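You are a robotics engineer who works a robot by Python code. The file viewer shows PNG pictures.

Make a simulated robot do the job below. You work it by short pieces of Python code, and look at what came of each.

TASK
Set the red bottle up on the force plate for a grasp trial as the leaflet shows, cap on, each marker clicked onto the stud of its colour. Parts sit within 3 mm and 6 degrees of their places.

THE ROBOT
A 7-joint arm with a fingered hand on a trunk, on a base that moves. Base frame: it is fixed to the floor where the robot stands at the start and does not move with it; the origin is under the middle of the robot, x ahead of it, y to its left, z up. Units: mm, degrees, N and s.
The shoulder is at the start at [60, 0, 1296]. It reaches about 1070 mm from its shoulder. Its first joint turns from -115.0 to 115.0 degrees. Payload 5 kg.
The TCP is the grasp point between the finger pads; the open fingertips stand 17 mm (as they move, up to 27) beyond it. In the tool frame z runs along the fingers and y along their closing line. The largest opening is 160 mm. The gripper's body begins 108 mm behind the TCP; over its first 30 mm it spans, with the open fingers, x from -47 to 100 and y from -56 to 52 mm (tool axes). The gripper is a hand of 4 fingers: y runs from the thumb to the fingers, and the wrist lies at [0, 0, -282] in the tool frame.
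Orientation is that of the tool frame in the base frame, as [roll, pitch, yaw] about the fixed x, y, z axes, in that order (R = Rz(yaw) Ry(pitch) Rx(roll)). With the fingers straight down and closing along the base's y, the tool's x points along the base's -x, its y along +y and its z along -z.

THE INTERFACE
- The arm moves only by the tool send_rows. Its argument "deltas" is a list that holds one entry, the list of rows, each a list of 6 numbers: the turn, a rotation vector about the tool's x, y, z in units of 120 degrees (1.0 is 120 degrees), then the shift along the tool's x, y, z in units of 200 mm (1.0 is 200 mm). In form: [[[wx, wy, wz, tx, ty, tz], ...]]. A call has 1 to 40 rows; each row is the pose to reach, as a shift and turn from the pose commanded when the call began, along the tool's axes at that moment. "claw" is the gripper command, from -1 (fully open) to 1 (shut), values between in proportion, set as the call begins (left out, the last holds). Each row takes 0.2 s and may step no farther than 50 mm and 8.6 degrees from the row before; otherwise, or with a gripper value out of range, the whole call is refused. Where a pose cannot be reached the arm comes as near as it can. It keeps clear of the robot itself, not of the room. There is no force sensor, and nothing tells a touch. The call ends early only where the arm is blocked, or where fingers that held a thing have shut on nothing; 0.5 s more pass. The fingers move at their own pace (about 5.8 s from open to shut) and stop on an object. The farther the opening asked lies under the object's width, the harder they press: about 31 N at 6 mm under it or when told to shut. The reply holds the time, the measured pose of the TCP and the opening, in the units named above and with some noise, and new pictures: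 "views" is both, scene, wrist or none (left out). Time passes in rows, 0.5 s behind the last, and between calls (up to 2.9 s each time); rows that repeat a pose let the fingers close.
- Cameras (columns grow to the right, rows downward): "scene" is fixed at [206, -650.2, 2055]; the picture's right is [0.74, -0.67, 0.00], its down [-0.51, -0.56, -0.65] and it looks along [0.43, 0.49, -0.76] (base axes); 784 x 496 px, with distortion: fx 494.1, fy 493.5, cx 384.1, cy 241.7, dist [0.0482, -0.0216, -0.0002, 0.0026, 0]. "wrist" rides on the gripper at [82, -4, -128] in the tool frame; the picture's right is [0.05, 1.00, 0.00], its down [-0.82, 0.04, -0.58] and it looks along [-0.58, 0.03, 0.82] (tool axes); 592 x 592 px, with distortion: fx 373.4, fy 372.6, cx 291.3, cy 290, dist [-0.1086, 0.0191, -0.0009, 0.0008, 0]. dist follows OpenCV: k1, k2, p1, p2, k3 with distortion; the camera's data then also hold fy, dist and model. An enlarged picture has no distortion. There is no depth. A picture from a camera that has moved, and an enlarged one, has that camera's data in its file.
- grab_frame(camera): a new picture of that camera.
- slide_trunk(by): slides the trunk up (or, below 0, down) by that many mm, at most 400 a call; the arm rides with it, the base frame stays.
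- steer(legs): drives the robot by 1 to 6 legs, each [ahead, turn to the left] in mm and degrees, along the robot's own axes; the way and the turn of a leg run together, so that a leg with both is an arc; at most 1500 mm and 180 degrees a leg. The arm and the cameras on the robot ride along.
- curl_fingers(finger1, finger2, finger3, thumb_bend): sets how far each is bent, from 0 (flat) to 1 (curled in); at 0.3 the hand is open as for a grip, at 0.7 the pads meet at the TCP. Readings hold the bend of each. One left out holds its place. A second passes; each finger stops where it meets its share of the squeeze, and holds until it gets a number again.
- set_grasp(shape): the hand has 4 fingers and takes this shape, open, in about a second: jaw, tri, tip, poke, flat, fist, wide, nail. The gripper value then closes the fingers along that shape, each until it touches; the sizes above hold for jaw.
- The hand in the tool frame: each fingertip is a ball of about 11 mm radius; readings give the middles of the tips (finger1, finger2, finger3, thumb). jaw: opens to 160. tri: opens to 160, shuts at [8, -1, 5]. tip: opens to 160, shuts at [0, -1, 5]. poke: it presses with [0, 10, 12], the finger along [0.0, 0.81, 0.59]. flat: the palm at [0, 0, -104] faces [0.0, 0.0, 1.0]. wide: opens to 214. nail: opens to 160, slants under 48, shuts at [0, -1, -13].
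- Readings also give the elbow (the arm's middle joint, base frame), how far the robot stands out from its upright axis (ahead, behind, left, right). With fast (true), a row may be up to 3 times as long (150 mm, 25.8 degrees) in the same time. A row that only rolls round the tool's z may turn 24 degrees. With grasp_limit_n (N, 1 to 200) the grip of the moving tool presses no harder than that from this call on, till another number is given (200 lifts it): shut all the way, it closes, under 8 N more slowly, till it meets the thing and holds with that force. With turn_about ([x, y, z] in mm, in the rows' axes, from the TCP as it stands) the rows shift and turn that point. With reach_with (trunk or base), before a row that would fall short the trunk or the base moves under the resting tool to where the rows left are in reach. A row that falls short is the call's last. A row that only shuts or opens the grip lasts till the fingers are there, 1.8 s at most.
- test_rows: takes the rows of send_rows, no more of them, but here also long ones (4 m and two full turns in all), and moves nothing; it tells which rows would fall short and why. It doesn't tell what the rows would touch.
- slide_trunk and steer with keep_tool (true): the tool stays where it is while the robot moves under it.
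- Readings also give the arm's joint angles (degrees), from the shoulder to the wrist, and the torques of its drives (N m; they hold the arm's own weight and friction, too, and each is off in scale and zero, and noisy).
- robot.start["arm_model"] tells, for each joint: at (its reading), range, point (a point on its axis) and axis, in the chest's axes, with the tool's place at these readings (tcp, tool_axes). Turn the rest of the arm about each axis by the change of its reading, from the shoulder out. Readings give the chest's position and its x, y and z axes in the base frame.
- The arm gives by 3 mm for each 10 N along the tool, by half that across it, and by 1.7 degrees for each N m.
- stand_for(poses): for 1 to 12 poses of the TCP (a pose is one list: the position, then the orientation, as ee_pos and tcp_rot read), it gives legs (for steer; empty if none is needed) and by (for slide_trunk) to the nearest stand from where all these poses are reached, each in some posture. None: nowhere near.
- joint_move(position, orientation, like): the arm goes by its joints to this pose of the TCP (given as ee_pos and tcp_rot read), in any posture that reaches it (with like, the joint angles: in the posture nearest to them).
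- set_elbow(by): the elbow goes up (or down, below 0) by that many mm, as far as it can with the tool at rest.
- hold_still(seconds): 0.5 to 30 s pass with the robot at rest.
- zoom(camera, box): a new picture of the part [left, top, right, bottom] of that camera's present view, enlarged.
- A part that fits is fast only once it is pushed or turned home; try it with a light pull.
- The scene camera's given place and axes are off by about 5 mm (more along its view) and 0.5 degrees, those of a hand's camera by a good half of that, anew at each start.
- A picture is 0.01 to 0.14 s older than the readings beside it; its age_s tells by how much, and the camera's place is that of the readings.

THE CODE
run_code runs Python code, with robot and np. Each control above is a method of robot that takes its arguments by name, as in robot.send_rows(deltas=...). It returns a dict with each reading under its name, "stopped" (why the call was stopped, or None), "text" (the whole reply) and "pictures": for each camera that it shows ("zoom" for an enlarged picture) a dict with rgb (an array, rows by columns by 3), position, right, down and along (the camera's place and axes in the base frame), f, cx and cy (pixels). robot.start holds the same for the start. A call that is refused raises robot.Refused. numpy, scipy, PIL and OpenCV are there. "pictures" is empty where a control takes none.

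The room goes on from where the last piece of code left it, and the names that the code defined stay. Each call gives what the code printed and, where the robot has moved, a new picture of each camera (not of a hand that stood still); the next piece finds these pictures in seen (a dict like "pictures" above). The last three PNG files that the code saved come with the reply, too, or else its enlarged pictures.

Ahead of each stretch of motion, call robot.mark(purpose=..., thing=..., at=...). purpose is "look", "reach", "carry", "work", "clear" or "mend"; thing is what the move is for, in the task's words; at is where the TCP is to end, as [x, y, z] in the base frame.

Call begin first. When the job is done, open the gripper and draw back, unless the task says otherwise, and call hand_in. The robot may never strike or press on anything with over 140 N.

Request:
begin()

```text
The code runs in /workdir/runs/start0.
time_s: 0.0
ee_pos: [63.3, -608.0, 1072.6]
tcp_rot: [-180.0, 0.0, 180.0]
finger_gap: 159.9
shape: jaw
bend: [0.3, 0.3, 0.3, 0.3]
fingertips: [[30.7, 90.1, 6.7], [0.5, 90.3, 7.4], [-29.4, 89.2, 6.9], [0.3, -92.9, 4.0]]
joint angles: [65.1, 45.0, -36.0, 89.3, 12.4, 65.4, 141.8]
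joint torques: [1.5, -24.8, -3.92, -8.9, -0.02, -0.02, 0.24]
elbow: [163.4, -279.2, 1552.2]
trunk travel left (down, up): [-905.0, 85.0]
robot x, y, heading: [0.0, 1.2, -0.0]
stands out: [302.0, 302.0, 345.0, 716.0]
chest position: [0.7, 0.5, 1295.6]
chest axes: [[1.0, 0.0, 0.0], [0.0, 1.0, 0.0002], [0.0, -0.0002, 1.0]]
at 0 s; pictures: scene, wrist
```

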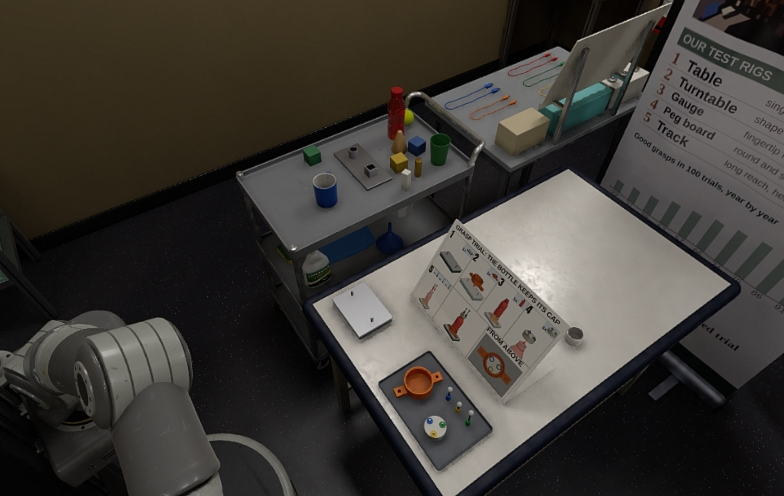

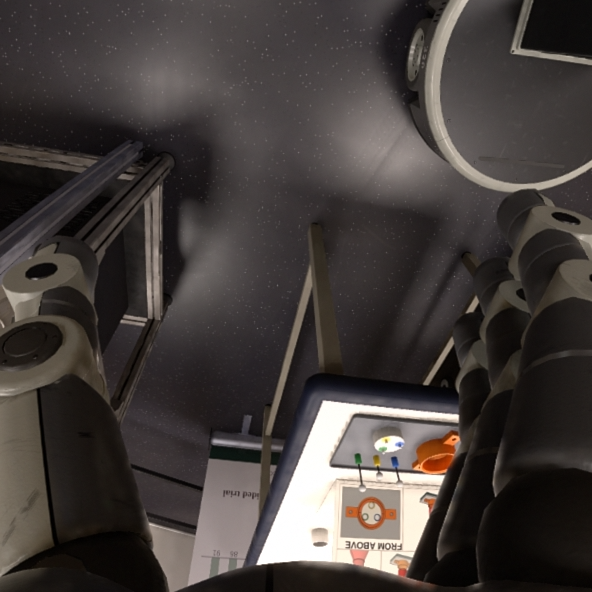

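```python
from PIL import Image
import cv2
def save(p,name):
    Image.fromarray(p['rgb']).save(name)
print(robot.start.keys())
print(robot.start['arm_model'])
z1=robot.zoom(camera='scene',box=[400,210,580,410])['pictures']['zoom']
print({k:v for k,v in z1.items() if k!='rgb'}, z1['rgb'].shape)
z2=robot.zoom(camera='scene',box=[365,340,505,480])['pictures']['zoom']
z3=robot.zoom(camera='scene',box=[320,270,410,350])['pictures']['zoom']
```

```text
dict_keys(['stopped', 'text', 'time_s', 'ee_pos', 'tcp_rot', 'finger_gap', 'shape', 'bend', 'fingertips', 'joint angles', 'joint torques', 'elbow', 'trunk travel left (down, up)', 'robot x, y, heading', 'stands out', 'chest position', 'chest axes', 'pictures', 'arm_model'])
{'at': [65.11, 44.97, -35.98, 89.28, 12.37, 65.35, 141.81], 'range': [[-112.0, 112.0], [-18.0, 155.0], [-147.0, 147.0], [2.0, 147.0], [-164.0, 164.0], [-164.0, 164.0], [-172.0, 172.0]], 'point': [[60.0, 0.2, -99.9], [60.0, 0.2, 0.1], [94.5, -74.2, 82.2], [163.5, -278.1, 251.2], [139.2, -400.5, 208.7], [62.1, -607.6, 58.2], [62.1, -607.6, -11.8]], 'axis': [[0.0, -0.0002, -1.0], [0.9071, 0.4209, -0.0001], [0.2975, -0.641, 0.7076], [0.909, -0.0365, -0.4152], [-0.2882, -0.7747, -0.5628], [0.6806, -0.5354, -0.5002], [0.0, 0.0, -1.0]], 'slides': [False, False, False, False, False, False, False], 'tcp': [62.1, -607.6, -223.5], 'tool_axes': [[-1.0, 0.0, 0.0], [0.0, 1.0, 0.0], [0.0, 0.0, -1.0]]}
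{'position': array([ 206. , -650.2, 2055. ]), 'right': array([ 0.7449, -0.6672,  0.    ]), 'down': array([-0.5061, -0.565 , -0.6517]), 'along': array([ 0.4348,  0.4854, -0.7585]), 'f': 1242.5, 'cx': 128.3, 'cy': 79.6, 'age_s': 0.07} (501, 784, 3)
at 0 s; pictures: 002_zoom.png, 003_zoom.png, 004_zoom.png
```

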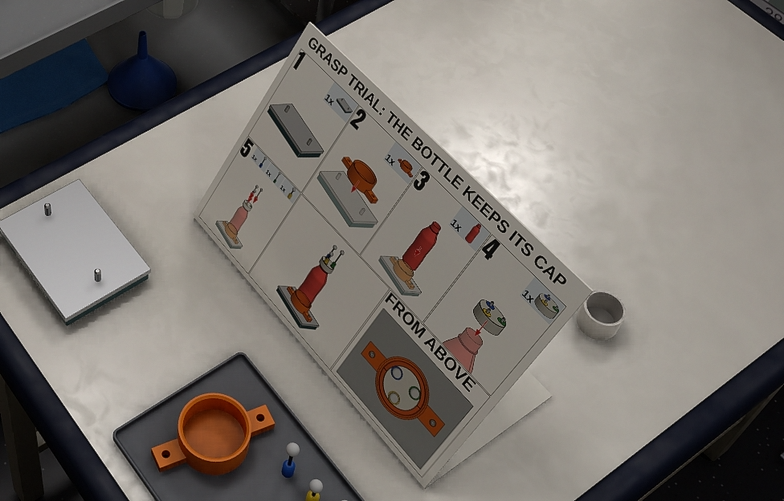

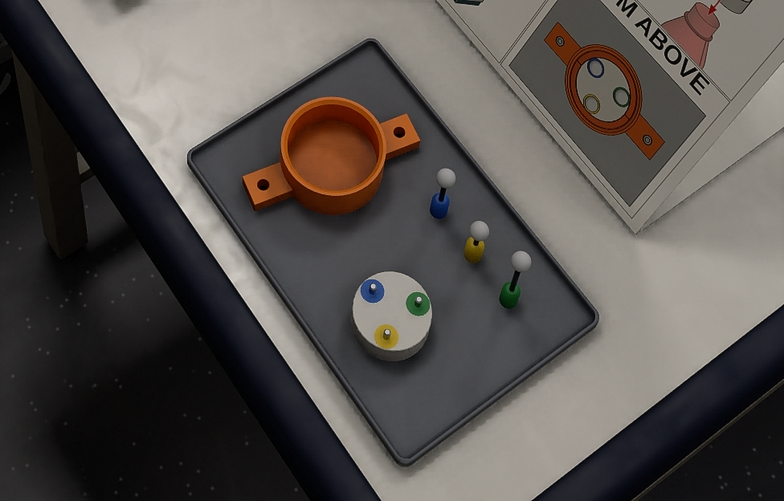

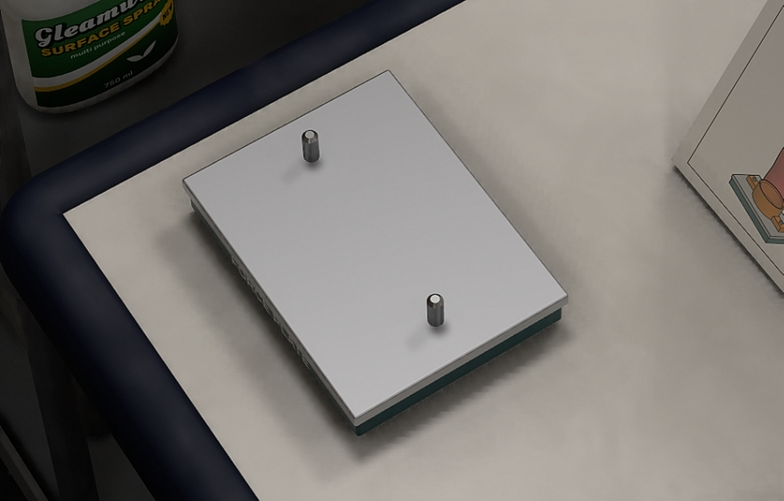

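```python
def zm(cam,box): return robot.zoom(camera=cam,box=box)['pictures']['zoom']
za=zm('scene',[420,225,520,305])
zb=zm('scene',[475,285,575,365])
zc=zm('scene',[405,265,505,355])
```

```text
at 0 s; pictures: 005_zoom.png, 006_zoom.png, 007_zoom.png
```

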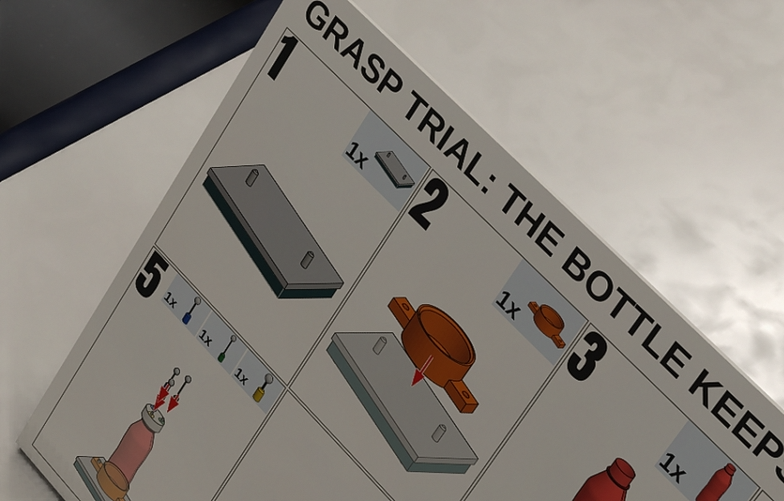

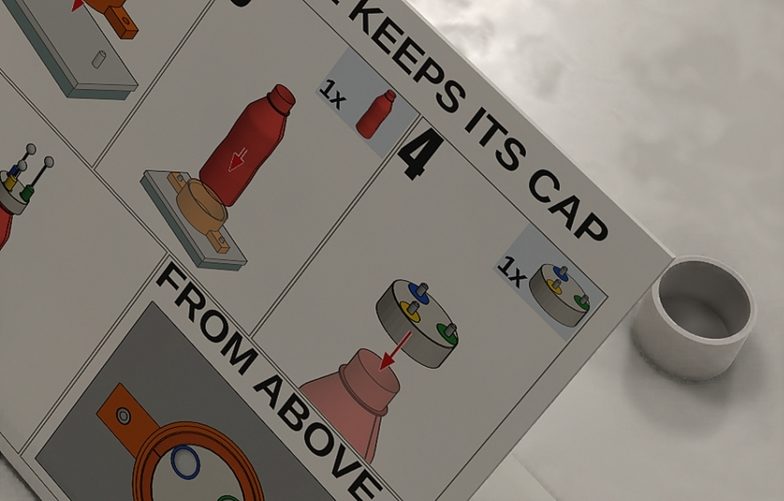

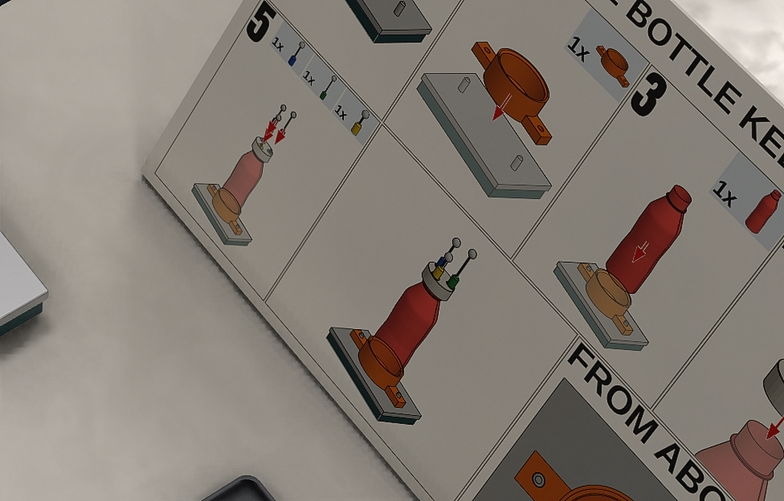

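```python
zd=zm('scene',[455,325,555,405])
ze=zm('scene',[340,75,470,200])
zf=zm('wrist',[320,400,480,580])
```

```text
at 0 s; pictures: 008_zoom.png, 009_zoom.png, 010_zoom.png
```

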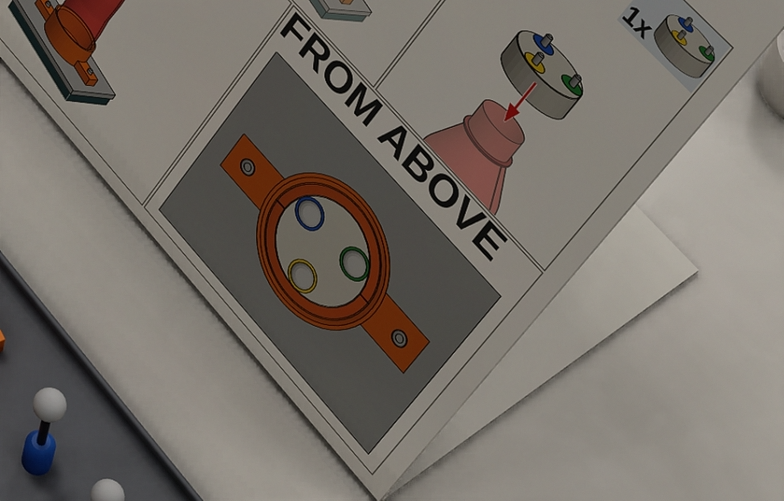

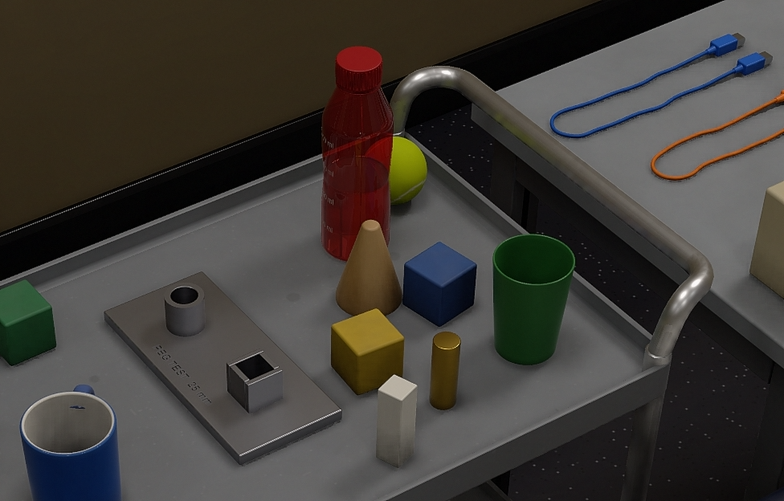

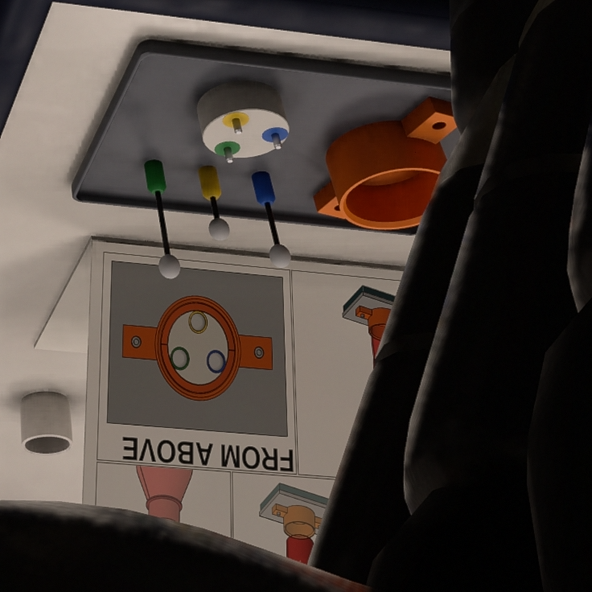

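```python
import numpy as np
from scipy.spatial.transform import Rotation as Rot
np.set_printoptions(precision=2,suppress=True,linewidth=160)
def ray(p,u,v):
    fy=p.get('fy',p['f'])
    if 'dist' in p and p['dist'] is not None:
        K=np.array([[p['f'],0,p['cx']],[0,fy,p['cy']],[0,0,1]])
        x,y=cv2.undistortPoints(np.array([[[u,v]]],float),K,np.array(p['dist'],float))[0,0]
    else:
        x=(u-p['cx'])/p['f']; y=(v-p['cy'])/fy
    d=x*np.array(p['right'])+y*np.array(p['down'])+np.array(p['along'])
    return np.array(p['position'],float),d/np.linalg.norm(d)
def onz(p,u,v,z):
    o,d=ray(p,u,v); return o+d*(z-o[2])/d[2]
def tri(obs):
    A=np.zeros((3,3));b=np.zeros(3);rs=[]
    for p,u,v in obs:
        o,d=ray(p,u,v);M=np.eye(3)-np.outer(d,d);A+=M;b+=M@o;rs.append((o,M))
    X=np.linalg.solve(A,b)
    return X,[float(np.linalg.norm(M@(X-o))) for o,M in rs]
def proj(p,X):
    X=np.atleast_2d(X)-np.array(p['position'])
    c=np.stack([X@np.array(p['right']),X@np.array(p['down']),X@np.array(p['along'])],1)
    fy=p.get('fy',p['f'])
    if 'dist' in p and p['dist'] is not None:
        K=np.array([[p['f'],0,p['cx']],[0,fy,p['cy']],[0,0,1]])
        return cv2.projectPoints(c,np.zeros(3),np.zeros(3),K,np.array(p['dist'],float))[0][:,0]
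    return np.stack([p['cx']+p['f']*c[:,0]/c[:,2],p['cy']+fy*c[:,1]/c[:,2]],1)
S0=robot.start['pictures']['scene'];W0=robot.start['pictures']['wrist']
print({k:v for k,v in W0.items() if k!='rgb'})
zg=zm('scene',[410,380,490,445])
zh=zm('wrist',[345,420,425,500])
zi=zm('wrist',[335,475,410,550])
for z in (zg,zh,zi): print({k:v for k,v in z.items() if k!='rgb'})
```

```text
{'position': array([ -19.3, -612.5, 1198.5]), 'right': array([-0.05,  1.  , -0.  ]), 'down': array([0.81, 0.04, 0.58]), 'along': array([ 0.58,  0.03, -0.82]), 'f': 373.4, 'cx': 291.3, 'cy': 290.0, 'fy': 372.6, 'dist': array([-0.11,  0.02, -0.  ,  0.  ,  0.  ]), 'model': 'radial', 'age_s': 0.025}
{'position': array([ 206. , -650.2, 2055. ]), 'right': array([ 0.74, -0.67,  0.  ]), 'down': array([-0.51, -0.56, -0.65]), 'along': array([ 0.43,  0.49, -0.76]), 'f': 3843.6, 'cx': -116.0, 'cy': -1070.2, 'age_s': 0.07}
{'position': array([ -19.3, -612.5, 1198.5]), 'right': array([-0.05,  1.  , -0.  ]), 'down': array([0.81, 0.04, 0.58]), 'along': array([ 0.58,  0.03, -0.82]), 'f': 2480.5, 'cx': -352.2, 'cy': -879.9, 'age_s': 0.025}
{'position': array([ -19.3, -612.5, 1198.5]), 'right': array([-0.05,  1.  , -0.  ]), 'down': array([0.81, 0.04, 0.58]), 'along': array([ 0.58,  0.03, -0.82]), 'f': 2515.5, 'cx': -282.6, 'cy': -1287.6, 'age_s': 0.025}
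at 0 s; pictures: 011_zoom.png, 012_zoom.png, 013_zoom.png
```

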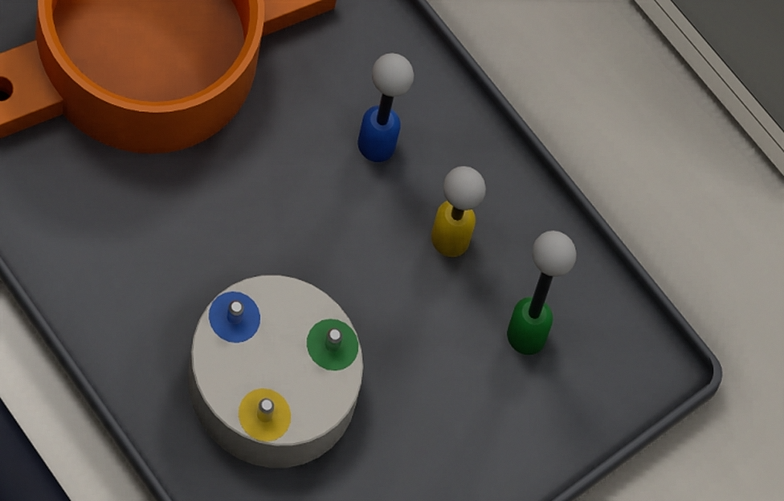

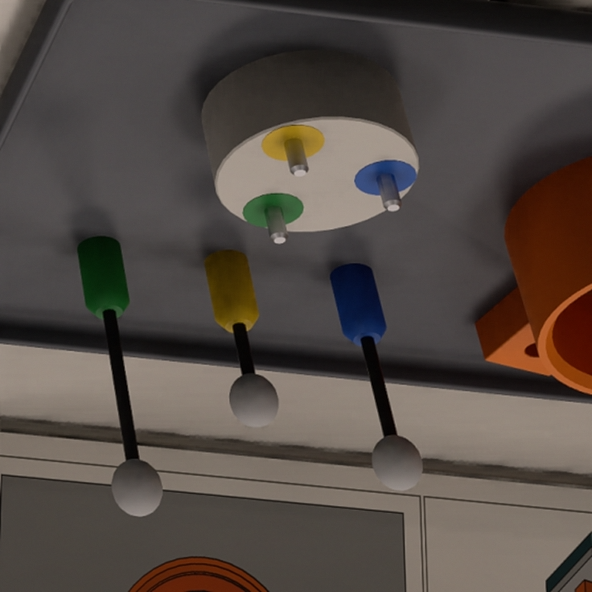

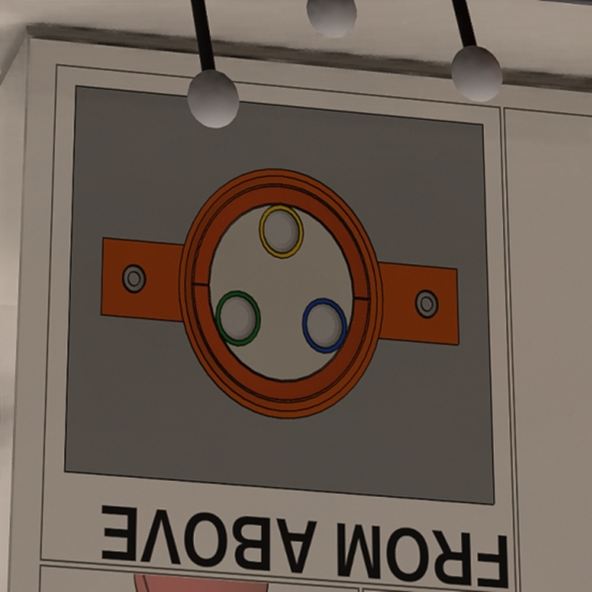

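```python
np.set_printoptions(precision=4,suppress=True)
print(W0['right'],W0['down'],W0['along'],W0['dist'],S0['dist'])
np.set_printoptions(precision=2,suppress=True)
pts={'ballB':((393,75),(397.5,462)),'ballY':((464.5,188),(253.5,400)),'ballG':((554.5,253.5),(137,487)),
'studB':((236.5,308),(392.5,207)),'studG':((335,336),(279,240)),'studY':((266.5,405.5),(300,172)),
'discB':((234.5,316.5),(385.5,177)),'discG':((332.5,344.5),(273.5,210)),'discY':((265,414.5),(293,142.5))}
for k,(a,b) in pts.items():
    print(k,*tri([(zg,*a),(zh,*b)]))
# leaflet
src=np.float32([[494,503],[65,471],[76,86],[483,124]])
for asp in (1.36,):
    dst=np.float32([[-asp,1],[asp,1],[asp,-1],[-asp,-1]])*60
    H=cv2.getPerspectiveTransform(src,dst)
    q=cv2.perspectiveTransform(np.float32([[[281.5,231.5],[238,318],[325,325.5],[134,278.5],[427,304]]]),H)[0]
    print(q)
```

```text
[-0.0511  0.9987 -0.0003] [0.8149 0.0419 0.5782] [ 0.5774  0.0293 -0.816 ] [-0.1086  0.0191 -0.0009  0.0008  0.    ] [ 0.0482 -0.0216 -0.0002  0.0026  0.    ]
ballB [ 694.09 -359.68  840.43] [1.0683328589933048, 1.0683328589933034]
ballY [ 688.7  -399.21  826.49] [1.440376739600995, 1.4403767396010196]
ballG [ 682.98 -438.69  854.79] [1.4830459560110096, 1.4830459560109244]
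studB [ 608.55 -374.03  814.04] [1.0404745390784582, 1.0404745390784975]
studG [ 625.65 -402.05  814.5 ] [1.2365434578269214, 1.2365434578269119]
studY [ 593.36 -402.7   813.9 ] [1.1579224503884848, 1.1579224503886463]
discB [ 609.08 -373.54  804.77] [1.0846084708650958, 1.084608470865091]
discG [ 626.17 -401.57  805.24] [1.2388268562614289, 1.2388268562611253]
discY [ 593.76 -402.6   804.88] [1.1691765859713419, 1.1691765859710999]
[[  0.04 -18.91]
 [ 16.95   9.54]
 [-16.9    9.63]
 [ 57.28  -0.07]
 [-57.2    0.19]]
at 0 s; pictures: none, as the robot has not moved
```

```python
zn=zm('scene',[378,355,458,410])
zw=zm('wrist',[400,415,480,495])
zbot=zm('scene',[355,80,445,160])
```

```text
at 0 s; pictures: 014_zoom.png, 015_zoom.png, 016_zoom.png
```

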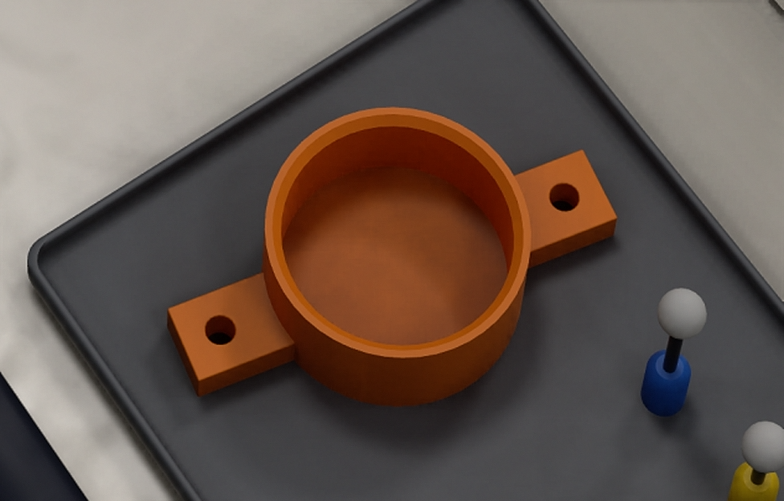

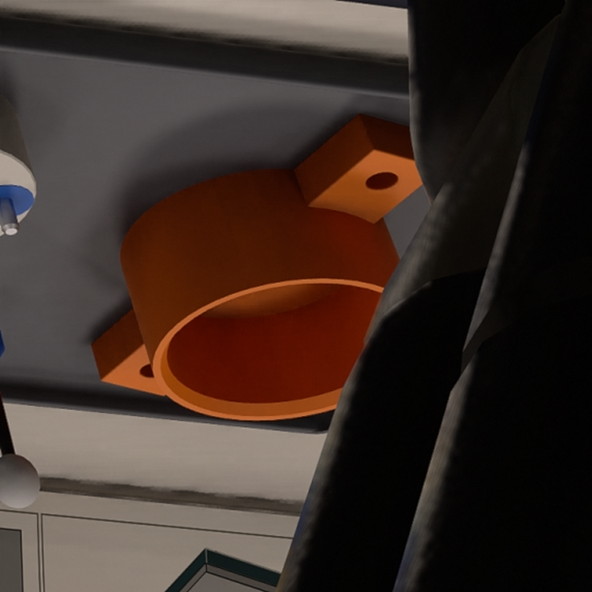

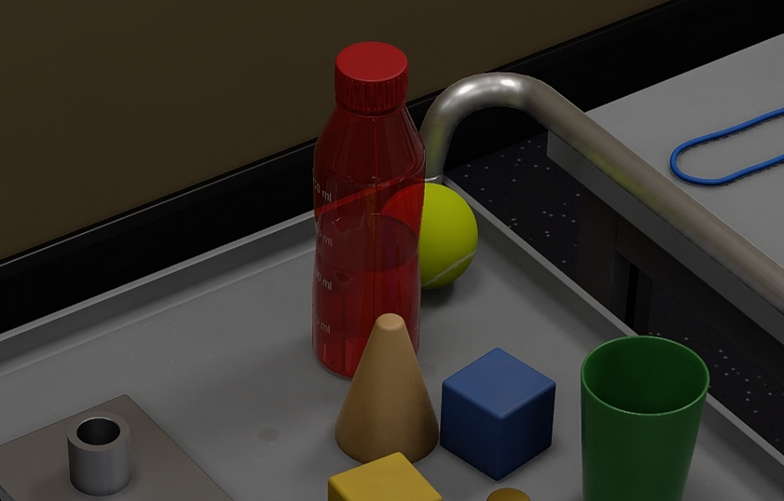

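```python
print('hole near',*tri([(zn,220.5,329.5),(zw,382,180.5)]))
print('corner top',*tri([(zn,198,381),(zw,373,149)]))
print('corner bot',*tri([(zn,198,396),(zw,360,114)]))
print('far corner top',*tri([(zn,616.5,217),(zw,102,381)]))
print('far corner bot',*tri([(zn,613.5,233),(zw,92,346)]))
for n,(u,v) in {'h1':(220.5,329.5),'h2':(564.5,197.5)}.items(): print(n,onz(zn,u,v,796))
for z in (820,825,830):
    print(z,'rim',[onz(zn,*q,z) for q in [(264,230),(531,235),(397,107),(398,358)]], [onz(zw,*q,z) for q in [(153,370),(250,420),(320,278)]])
for z in (795,800,805):
  print(z,'plate',[onz(z3,*q,z) for q in [(183,180),(388,70),(568,296),(356,418)]],'pins',[onz(z3,*q,z) for q in [(311.5,157),(435,320)]])
print('table',[onz(S0,*q,778) for q in [(311,305),(569,170),(732,285),(443,495)]])
print('leaflet bottom',[onz(z1,*q,778) for q in [(194,219),(424,487),(551,396)]])
for z in (950,1000,1050):print('leaflet top',[onz(z1,*q,z) for q in [(310,22),(590,291)]])
for z in (700,750,800,850):
    print(z,'cart',[onz(S0,*q,z) for q in [(238,174),(294,251),(472,165),(410,112)]],'bottle',onz(zbot,366,345,z), np.linalg.norm(onz(zbot,312,345,z)-onz(zbot,420,345,z)))
print('cart wheel',onz(S0,322,366,0))
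zk=zm('scene',[220,150,420,380])
```

```text
hole near [ 608.13 -261.66  795.32] [0.5286453681729151, 0.5286453681728168]
corner top [ 592.69 -268.97  795.4 ] [0.7427962272348403, 0.7427962272349707]
corner bot [ 593.01 -268.68  784.07] [0.5465743294973229, 0.546574329497293]
far corner top [ 719.21 -315.4   796.29] [1.1848744170338688, 1.1848744170339303]
far corner bot [ 719.55 -315.3   784.81] [1.220599071607813, 1.2205990716078672]
h1 [ 607.72 -261.37  796.  ]
h2 [ 711.98 -299.56  796.  ]
820 rim [array([ 630.1 , -255.07,  820.  ]), array([ 686.74, -307.88,  820.  ]), array([ 685.98, -253.18,  820.  ]), array([ 631.92, -308.72,  820.  ])] [array([ 668.92, -320.59,  820.  ]), array([ 695.51, -284.08,  820.  ]), array([ 617.96, -286.15,  820.  ])]
825 rim [array([ 628.38, -256.67,  825.  ]), array([ 684.79, -309.26,  825.  ]), array([ 684.04, -254.79,  825.  ]), array([ 630.19, -310.11,  825.  ])] [array([ 659.83, -324.44,  825.  ]), array([ 686.07, -288.42,  825.  ]), array([ 609.54, -290.46,  825.  ])]
830 rim [array([ 626.67, -258.27,  830.  ]), array([ 682.85, -310.65,  830.  ]), array([ 682.1 , -256.39,  830.  ]), array([ 628.47, -311.49,  830.  ])] [array([ 650.74, -328.3 ,  830.  ]), array([ 676.62, -292.76,  830.  ]), array([ 601.13, -294.77,  830.  ])]
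795 plate [array([655.34,  91.77, 795.  ]), array([772.61,  75.52, 795.  ]), array([750.58, -81.99, 795.  ]), array([633.78, -65.13, 795.  ])] pins [array([710.59,  60.43, 795.  ]), array([695.04, -49.92, 795.  ])]
800 plate [array([653.56,  88.82, 800.  ]), array([770.36,  72.64, 800.  ]), array([748.42, -84.25, 800.  ]), array([632.08, -67.46, 800.  ])] pins [array([708.59,  57.61, 800.  ]), array([693.1, -52.3, 800. ])]
805 plate [array([651.77,  85.88, 805.  ]), array([768.12,  69.76, 805.  ]), array([746.26, -86.5 , 805.  ]), array([630.38, -69.78, 805.  ])] pins [array([706.59,  54.79, 805.  ]), array([691.16, -54.68, 805.  ])]
table [array([599.98, 125.81, 778.  ]), array([1711.46,  -36.24,  778.  ]), array([1622.84, -684.93,  778.  ]), array([ 517.06, -508.75,  778.  ])]
leaflet bottom [array([846.96, -56.35, 778.  ]), array([ 792.01, -464.52,  778.  ]), array([ 978.65, -491.98,  778.  ])]
leaflet top [array([1066.58,  -22.02,  950.  ]), array([1001.01, -470.55,  950.  ])]
leaflet top [array([1027.64,  -50.45, 1000.  ]), array([ 965.04, -478.68, 1000.  ])]
leaflet top [array([ 988.7 ,  -78.87, 1050.  ]), array([ 929.06, -486.8 , 1050.  ])]
700 cart [array([781.39, 887.03, 700.  ]), array([714.85, 398.25, 700.  ]), array([1535.3 ,  286.78,  700.  ]), array([1602.99,  729.58,  700.  ])] bottle [1436.45  645.67  700.  ] 76.035075379775
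750 cart [array([760.16, 830.31, 750.  ]), array([696.07, 359.56, 750.  ]), array([1486.25,  252.21,  750.  ]), array([1551.44,  678.67,  750.  ])] bottle [1391.04  597.86  750.  ] 73.22935304103795
800 cart [array([738.93, 773.58, 800.  ]), array([677.3 , 320.88, 800.  ]), array([1437.2 ,  217.63,  800.  ]), array([1499.89,  627.75,  800.  ])] bottle [1345.64  550.04  800.  ] 70.42363070230077
850 cart [array([717.7 , 716.86, 850.  ]), array([658.52, 282.19, 850.  ]), array([1388.14,  183.06,  850.  ]), array([1448.34,  576.84,  850.  ])] bottle [1300.23  502.22  850.  ] 67.61790836356356
cart wheel [683.3  301.88   0.  ]
at 0 s; pictures: 017_zoom.png
```

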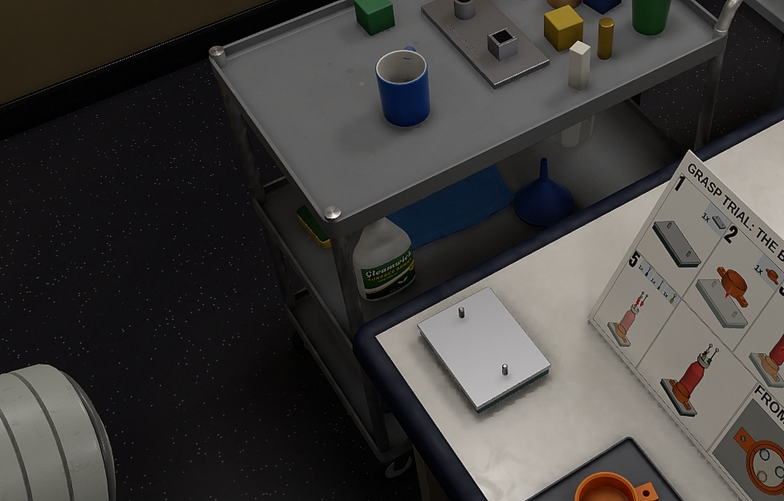

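```python
rs=[robot.grab_frame(camera='wrist') for i in range(6)]
print(rs[0]['text'])
for r in rs: print(r.get('ee_pos'),r.get('tcp_rot'),r['pictures']['wrist']['position'],np.round(r['pictures']['wrist']['along']*1000,1))
def Rdown(xang):
    a=np.radians(xang); x=np.array([np.cos(a),np.sin(a),0]); z=np.array([0,0,-1.]); return np.stack([x,np.cross(z,x),z],1)
def rpy(R): return Rot.from_matrix(R).as_euler('xyz',degrees=True)
def Rof(e): return Rot.from_euler('xyz',e,degrees=True).as_matrix()
cmd={'p':np.array([62.1,-607.6,1072.4]),'R':Rdown(180)}
def torows(poses,base=None):
    p0,R0=(cmd['p'],cmd['R']) if base is None else base
    return [[*(Rot.from_matrix(R0.T@R).as_rotvec(degrees=True)/120).tolist(),*((R0.T@(np.array(p)-p0))/200).tolist()] for p,R in poses]
t=robot.test_rows(deltas=[torows([([400,-450,1060],Rdown(170)),([660,-281,950],Rdown(160)),([660,-281,824],Rdown(160)),([660,-281,900],Rdown(160)),([700,0,900],Rdown(82)),([700,0,840],Rdown(82))])])
print(t['text'])
```

```text
taken
None None [ -19.3 -612.5 1198.5] [ 577.4   29.3 -816. ]
None None [ -19.3 -612.5 1198.5] [ 577.4   29.3 -816. ]
None None [ -19.3 -612.5 1198.5] [ 577.4   29.3 -816. ]
None None [ -19.3 -612.5 1198.5] [ 577.4   29.3 -816. ]
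None None [ -19.3 -612.5 1198.5] [ 577.4   29.3 -816. ]
None None [ -19.3 -612.5 1198.5] [ 577.4   29.3 -816. ]
would fall short: row 2, 3, 4, 5, 6 (row 2: the arm would meet the robot's body; short by 53.0 mm and 1.0 degrees; another posture of the arm reaches the last pose; with reach_with the robot looks for a place from which the rows are in reach)
fingertips at the last pose, as now bent (base frame): [[793.0, 17.0, 833.0], [789.0, -13.0, 833.0], [785.0, -42.0, 833.0], [609.0, 13.0, 836.0]]
at 0 s; pictures: scene, wrist
```

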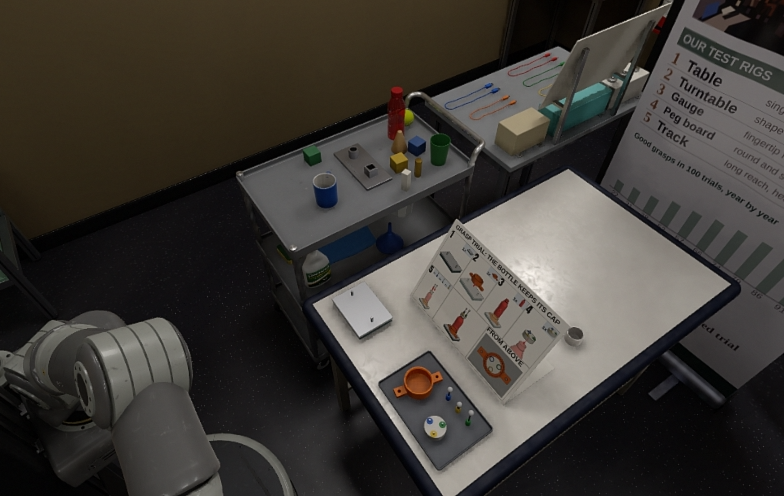

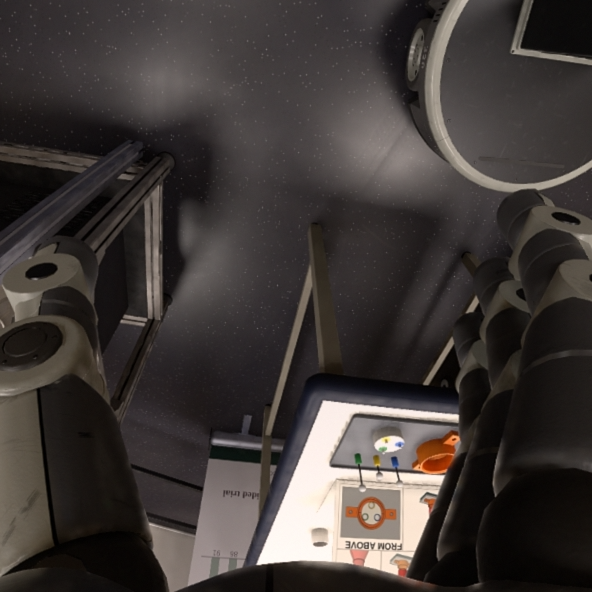

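```python
AM=robot.start['arm_model']
q0=np.array(AM['at']);AP=np.array(AM['point']);AA=np.array(AM['axis']);AA/=np.linalg.norm(AA,axis=1)[:,None];RNG=np.array(AM['range'])
def fk(q,full=False):
    R=np.eye(3);t=np.zeros(3);P=[]
    for i in range(7):
        P.append(R@AP[i]+t)
        Ri=Rot.from_rotvec(AA[i]*np.radians(q[i]-q0[i])).as_matrix()
        t=R@(AP[i]-Ri@AP[i])+t; R=R@Ri
    p=R@np.array(AM['tcp'])+t; Rt=R@np.array(AM['tool_axes']).T
    return (p,Rt,np.array(P)) if full else (p,Rt)
print(fk(np.zeros(7),True))
def T(poses,base=None):
    return robot.test_rows(deltas=[torows(poses,base)])['text'].split('\n')[0]
for tgt,a in [([660,-281,950],160),([660,-281,1050],160),([600,-300,950],160),([660,-281,950],180),([660,-281,950],130),([660,-281,950],200),([560,-330,1000],160),([660,-281,824],160)]:
    print(tgt,a,T([(tgt,Rdown(a))]))
print(robot.stand_for(poses=[[660,-281,824,*rpy(Rdown(160))],[700,0,840,*rpy(Rdown(82))],[700,0,1150,*rpy(Rdown(172))]])['text'])
```

```text
(array([  60.11,    0.36, 1061.76]), array([[ 0., -1.,  0.],
       [ 1.,  0.,  0.],
       [-0.,  0.,  1.]]), array([[ 60.  ,   0.2 , -99.9 ],
       [ 60.02,   0.21,   0.1 ],
       [ 60.04,   0.21, 116.14],
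       [ 99.6 ,   0.25, 386.94],
       [ 60.03,   0.3 , 512.69],
       [ 60.08,   0.3 , 780.06],
       [ 60.08,   0.32, 850.06]]))
[660, -281, 950] 160 would fall short: row 1 (row 1: the arm would meet the robot's body; short by 59.0 mm and 1.0 degrees; another posture of the arm reaches the last pose; with reach_with the robot looks for a place from which the rows are in reach)
[660, -281, 1050] 160 every row is in reach
[600, -300, 950] 160 would fall short: row 1 (row 1: the arm would meet the robot's body; short by 11.0 mm and 0.0 degrees; another posture of the arm reaches the last pose; with reach_with the robot looks for a place from which the rows are in reach)
[660, -281, 950] 180 every row is in reach
[660, -281, 950] 130 would fall short: row 1 (row 1: the arm would meet the robot's body; short by 172.0 mm and 13.0 degrees; another posture of the arm reaches the last pose; with reach_with the robot looks for a place from which the rows are in reach)
[660, -281, 950] 200 every row is in reach
[560, -330, 1000] 160 every row is in reach
[660, -281, 824] 160 would fall short: row 1 (row 1: the arm would meet the robot's body; short by 136.0 mm and 4.0 degrees; another posture of the arm reaches the last pose; with reach_with the robot looks for a place from which the rows are in reach)
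legs: [[75.0, 0.0]]
by: 0.0
at 0 s; pictures: scene, wrist
```

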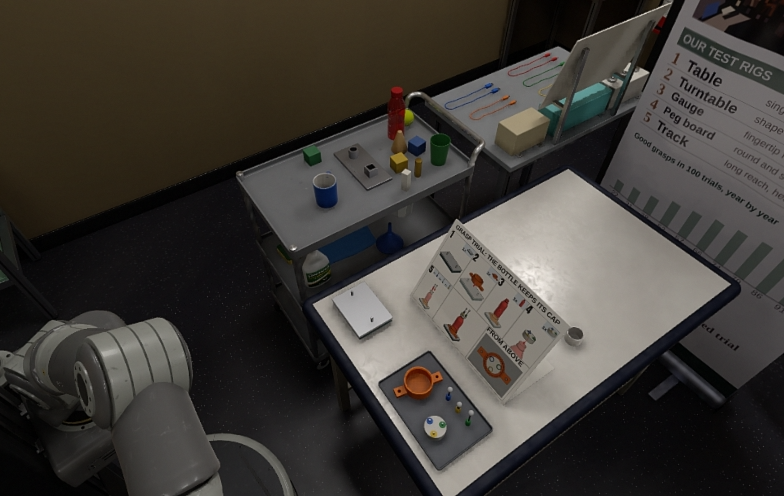

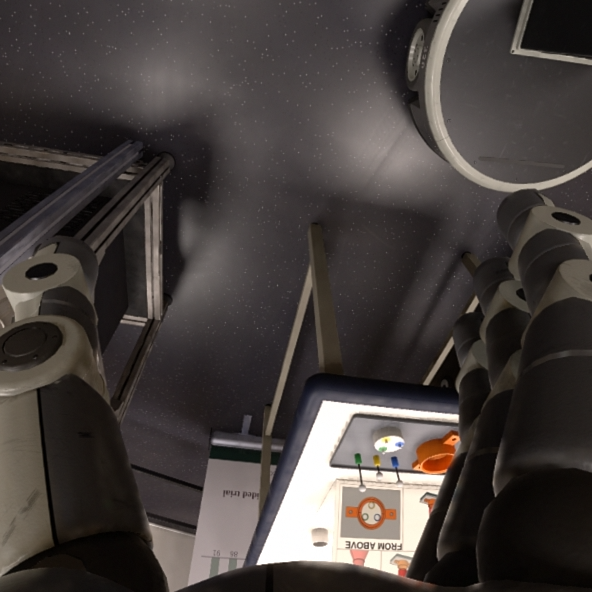

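```python
from scipy.spatial.transform import Slerp
from scipy.optimize import least_squares
from math import comb
def claw(g): return float(np.clip(1-2*g/160,-1,1))
def ease(n,a=0.25):
    t=(np.arange(400)+.5)/400; v=np.minimum(1,np.minimum(t,1-t)/a); s=np.r_[0,np.cumsum(v)]; s/=s[-1]
    return np.interp(np.arange(1,n+1)/n,np.linspace(0,1,401),s)
def path(ctrl,R1=None,n=None,step=35,astep=7.5,start=None,rv=None,rspan=(0,1)):
    p0,R0=(cmd['p'],cmd['R']) if start is None else start
    if R1 is None: R1=R0
    C=np.array([p0]+[np.array(c,float) for c in ctrl]); k=len(C)-1
    t=np.linspace(0,1,400); B=sum(comb(k,i)*(t**i*(1-t)**(k-i))[:,None]*C[i] for i in range(k+1))
    L=np.r_[0,np.cumsum(np.linalg.norm(np.diff(B,axis=0),axis=1))]+np.linspace(0,1e-6,400)
    if rv is None: rv=Rot.from_matrix(R1@R0.T).as_rotvec()
    ang=np.degrees(np.linalg.norm(rv))/(rspan[1]-rspan[0])
    if n is None: n=int(max(2,np.ceil(max(L[-1]/step,ang/astep)/0.75)))
    out=[]
    for s in ease(n):
        p=np.array([np.interp(s*L[-1],L,B[:,j]) for j in range(3)])
        sr=np.clip((s-rspan[0])/(rspan[1]-rspan[0]),0,1)
        out.append((p,Rot.from_rotvec(rv*sr).as_matrix()@R0))
    return out
LOG=[]
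def show(r):
    print('stopped',r['stopped'],'| t',r['time_s'],'pos',r['ee_pos'],'rot',r['tcp_rot'],'gap',r['finger_gap'])
    print(' cmd',cmd['p'],rpy(cmd['R']),'tips',r['fingertips'],'bend',r['bend'])
    print(' q',r['joint angles'],'tau',r['joint torques'],'chest',r['chest position'],'base',r['robot x, y, heading'])
    p,R=fk(r['joint angles']); A=np.array(r['chest axes']).T; print(' fk',A@p+r['chest position'],rpy(A@R))
def go(poses,**kw):
    global last
    r=robot.send_rows(deltas=[torows(poses)],**kw)
    cmd['p'],cmd['R']=np.array(poses[-1][0],float),poses[-1][1]
    last=r;LOG.append((dict(cmd),r));show(r)
    if r['stopped'] or 'short' in r['text']: print(r['text'])
    return r
P1=path([[400,-560,1060],[660,-281,1030],[660,-281,925]],Rdown(-20),astep=8.2)
print(len(P1),T(P1+[([660,-281,824],Rdown(-20)),([660,-281,900],Rdown(-20)),([700,0,900],Rdown(82)),([700,0,835],Rdown(82))]))
```

```text
28 would fall short: row 31, 32 (row 31: the arm would meet the robot's body; short by 119.0 mm and 108.0 degrees; another posture of the arm reaches the last pose; with reach_with the robot looks for a place from which the rows are in reach)
at 0 s; pictures: scene, wrist
```

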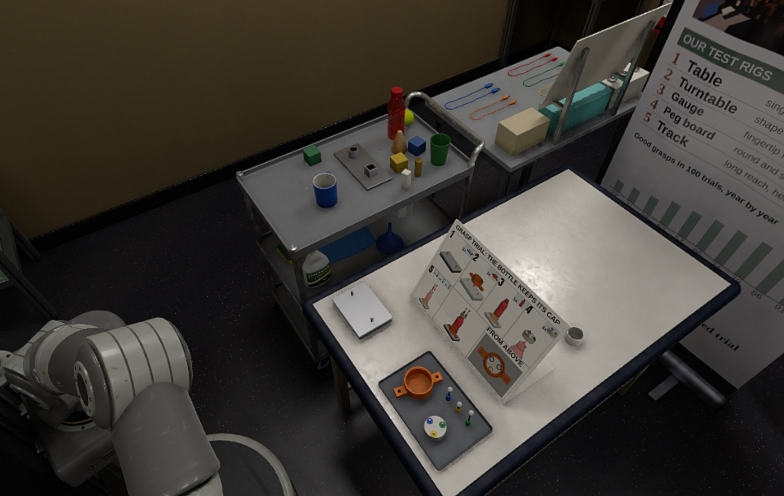

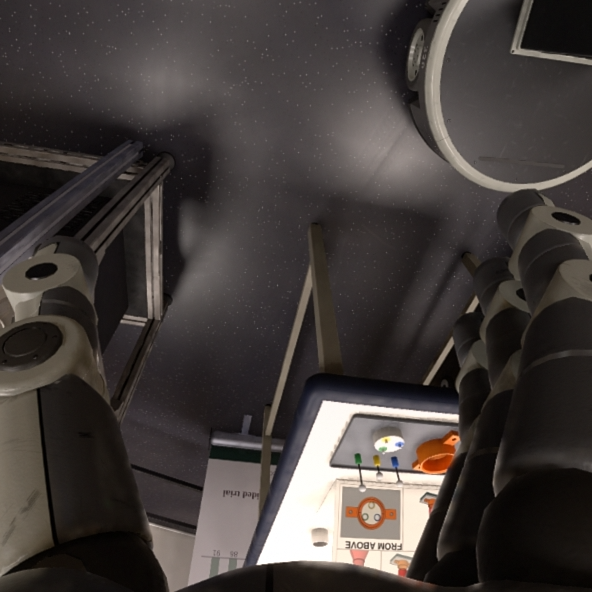

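```python
def jac(q):
    R=np.eye(3);t=np.zeros(3);P=[];A=[]
    for i in range(7):
        P.append(R@AP[i]+t);A.append(R@AA[i])
        Ri=Rot.from_rotvec(AA[i]*np.radians(q[i]-q0[i])).as_matrix()
        t=R@(AP[i]-Ri@AP[i])+t; R=R@Ri
    p=R@np.array(AM['tcp'])+t; Rt=R@np.array(AM['tool_axes']).T
    J=np.array([np.r_[np.cross(A[i],p-P[i])/300,A[i]] for i in range(7)]).T
    return p,Rt,J,np.array(P)
def ikstep(q,p,R,chest=(0,0,1296),head=0):
    Rc=Rot.from_euler('z',head,degrees=True).as_matrix()
    p=Rc.T@(np.array(p)-chest);R=Rc.T@R;q=np.array(q,float)
    for it in range(200):
        pp,RR,J,P=jac(q);e=np.r_[(p-pp)/300,Rot.from_matrix(R@RR.T).as_rotvec()]
        if np.linalg.norm(e)<1e-4: break
        e=e*min(1,0.05/np.linalg.norm(e))
        q+=np.degrees(J.T@np.linalg.solve(J@J.T+1e-4*np.eye(6),e))
    return q,np.linalg.norm(p-pp),Rc@P[3]+chest
q=q0.copy()
for p,R in P1[::4]+[([660,-281,824],Rdown(-20)),([660,-281,900],Rdown(-20)),([700,0,900],Rdown(82)),([700,0,835],Rdown(82))]:
    q,e,el=ikstep(q,p,R);print(np.array(p),q,round(e,1),el)
pre=P1+[([660,-281,824],Rdown(-20)),([660,-281,900],Rdown(-20))]
for a in (-98,-50,-20,0,30,60):
    print(a,T(pre+[([700,0,900],Rdown(a)),([700,0,835],Rdown(a))]))
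```

```text
[  64.57 -607.25 1072.31] [ 64.94  44.9  -35.85  89.36  12.29  65.24 141.59] 0.0 [ 164.26 -277.52 1547.52]
[ 123.37 -596.34 1069.91] [ 60.99  43.19 -32.66  91.15  10.2   62.99 136.41] 0.0 [ 181.48 -262.89 1555.41]
[ 246.99 -558.14 1062.89] [ 53.04  40.62 -25.39  93.78   5.44  58.96 125.56] 0.0 [ 214.17 -232.89 1566.5 ]
[ 372.78 -498.75 1051.37] [ 45.31  40.21 -17.2   93.95  -0.06  56.15 114.01] 0.0 [ 247.62 -206.09 1567.13]
[ 489.85 -424.97 1032.99] [ 38.2   42.87  -9.07  90.6   -6.2   55.08 101.91] 0.0 [ 285.48 -185.14 1553.05]
[ 596.33 -341.15 1000.04] [ 31.45  49.34  -1.53  83.18 -13.14  55.43  88.43] 0.0 [ 331.8  -167.24 1518.15]
[ 656.05 -285.12  946.46] [ 27.58  57.72   3.23  75.74 -18.16  54.41  77.19] 0.0 [ 369.62 -159.01 1469.32]
[ 660 -281  824] [ 27.48  71.6    4.04  68.45 -18.11  46.7   76.15] 0.0 [ 397.98 -172.48 1380.8 ]
[ 660 -281  900] [ 27.66  62.83   4.19  73.46 -18.82  51.14  74.66] 0.0 [ 382.11 -165.39 1437.67]
[700   0 900] [ 14.9   62.69  23.11  79.54 -43.64  51.15  13.45] 0.0 [ 412.32  -77.47 1441.22]
[700   0 835] [ 13.61  69.92  21.51  75.65 -44.34  47.    15.33] 0.0 [ 428.83  -74.2  1394.33]
-98 every row is in reach
-50 every row is in reach
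-20 every row is in reach
0 would fall short: row 31 (row 31: the arm would meet the robot's body; short by 156.0 mm and 187.0 degrees; another posture of the arm reaches the last pose; with reach_with the robot looks for a place from which the rows are in reach)
30 would fall short: row 31, 32 (row 31: the arm would meet the robot's body; short by 145.0 mm and 158.0 degrees; another posture of the arm reaches the last pose; with reach_with the robot looks for a place from which the rows are in reach)
60 would fall short: row 31, 32 (row 31: the arm would meet the robot's body; short by 131.0 mm and 130.0 degrees; another posture of the arm reaches the last pose; with reach_with the robot looks for a place from which the rows are in reach)
at 0 s; pictures: scene, wrist
```

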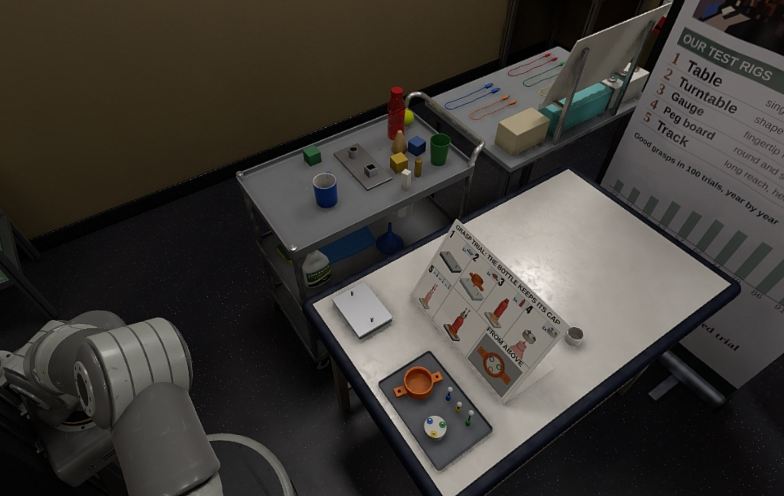

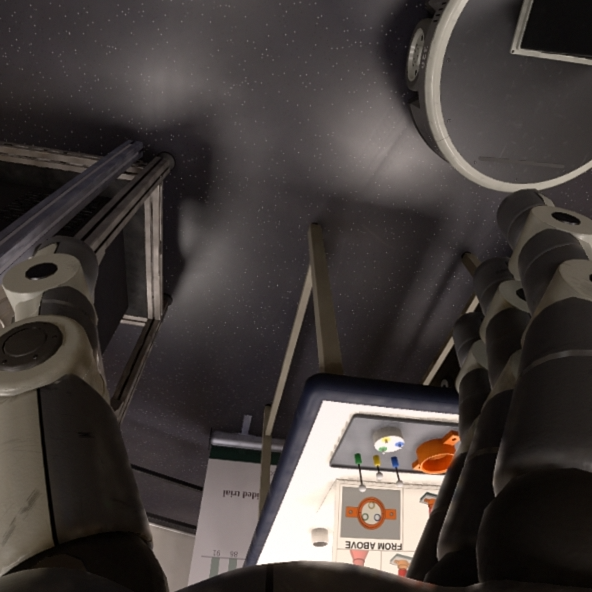

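```python
robot.mark(purpose='reach',thing='orange nest',at=[660,-281,824])
r=go(P1,claw=claw(108),views='both')
V={}
V['h1']=r
```

```text
stopped None | t 6.0 pos [659.9, -282.0, 924.7] rot [180.0, 0.0, -20.0] gap 106.5
 cmd [ 660. -281.  925.] [180.   0. -20.] tips [[30.6, 63.3, 7.3], [-0.1, 64.3, 7.3], [-29.8, 63.9, 7.0], [0.7, -66.2, 3.5]] bend [0.43, 0.43, 0.43, 0.44]
 q [27.1, 60.2, 3.1, 74.6, -17.8, 52.9, 73.2] tau [1.48, -30.14, 2.12, -8.57, 0.02, -0.11, 0.27] chest [-1.0, -0.5, 1296.8] base [0.0, 1.2, -0.0]
 fk [ 657.77 -282.15  924.58] [179.98   0.09 -20.03]
at 6 s; pictures: scene, wrist
```

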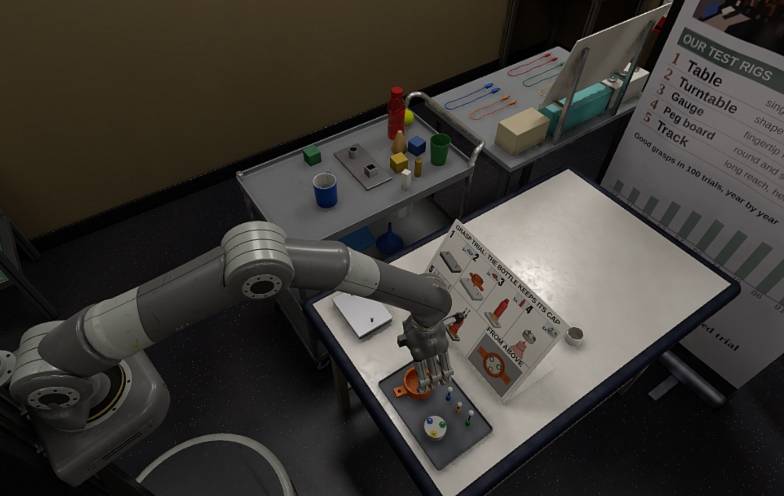

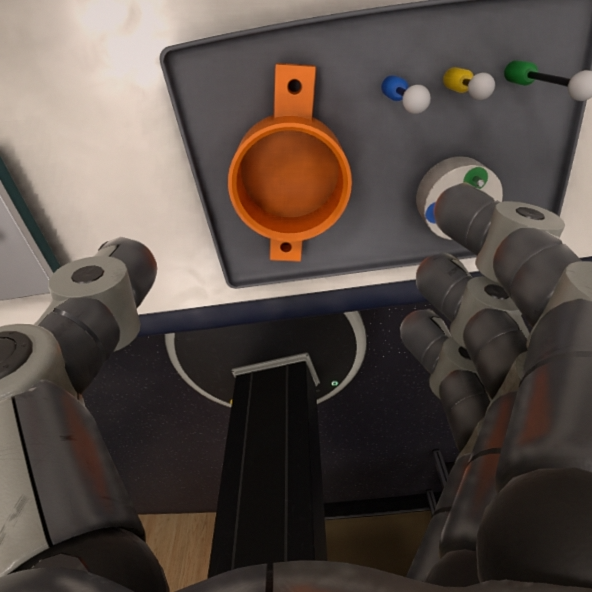

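```python
a1=zm('wrist',[185,55,395,265])
a2=zm('wrist',[372,30,592,250])
a3=zm('scene',[375,300,495,410])
```

```text
at 6 s; pictures: 047_zoom.png, 048_zoom.png, 049_zoom.png
```

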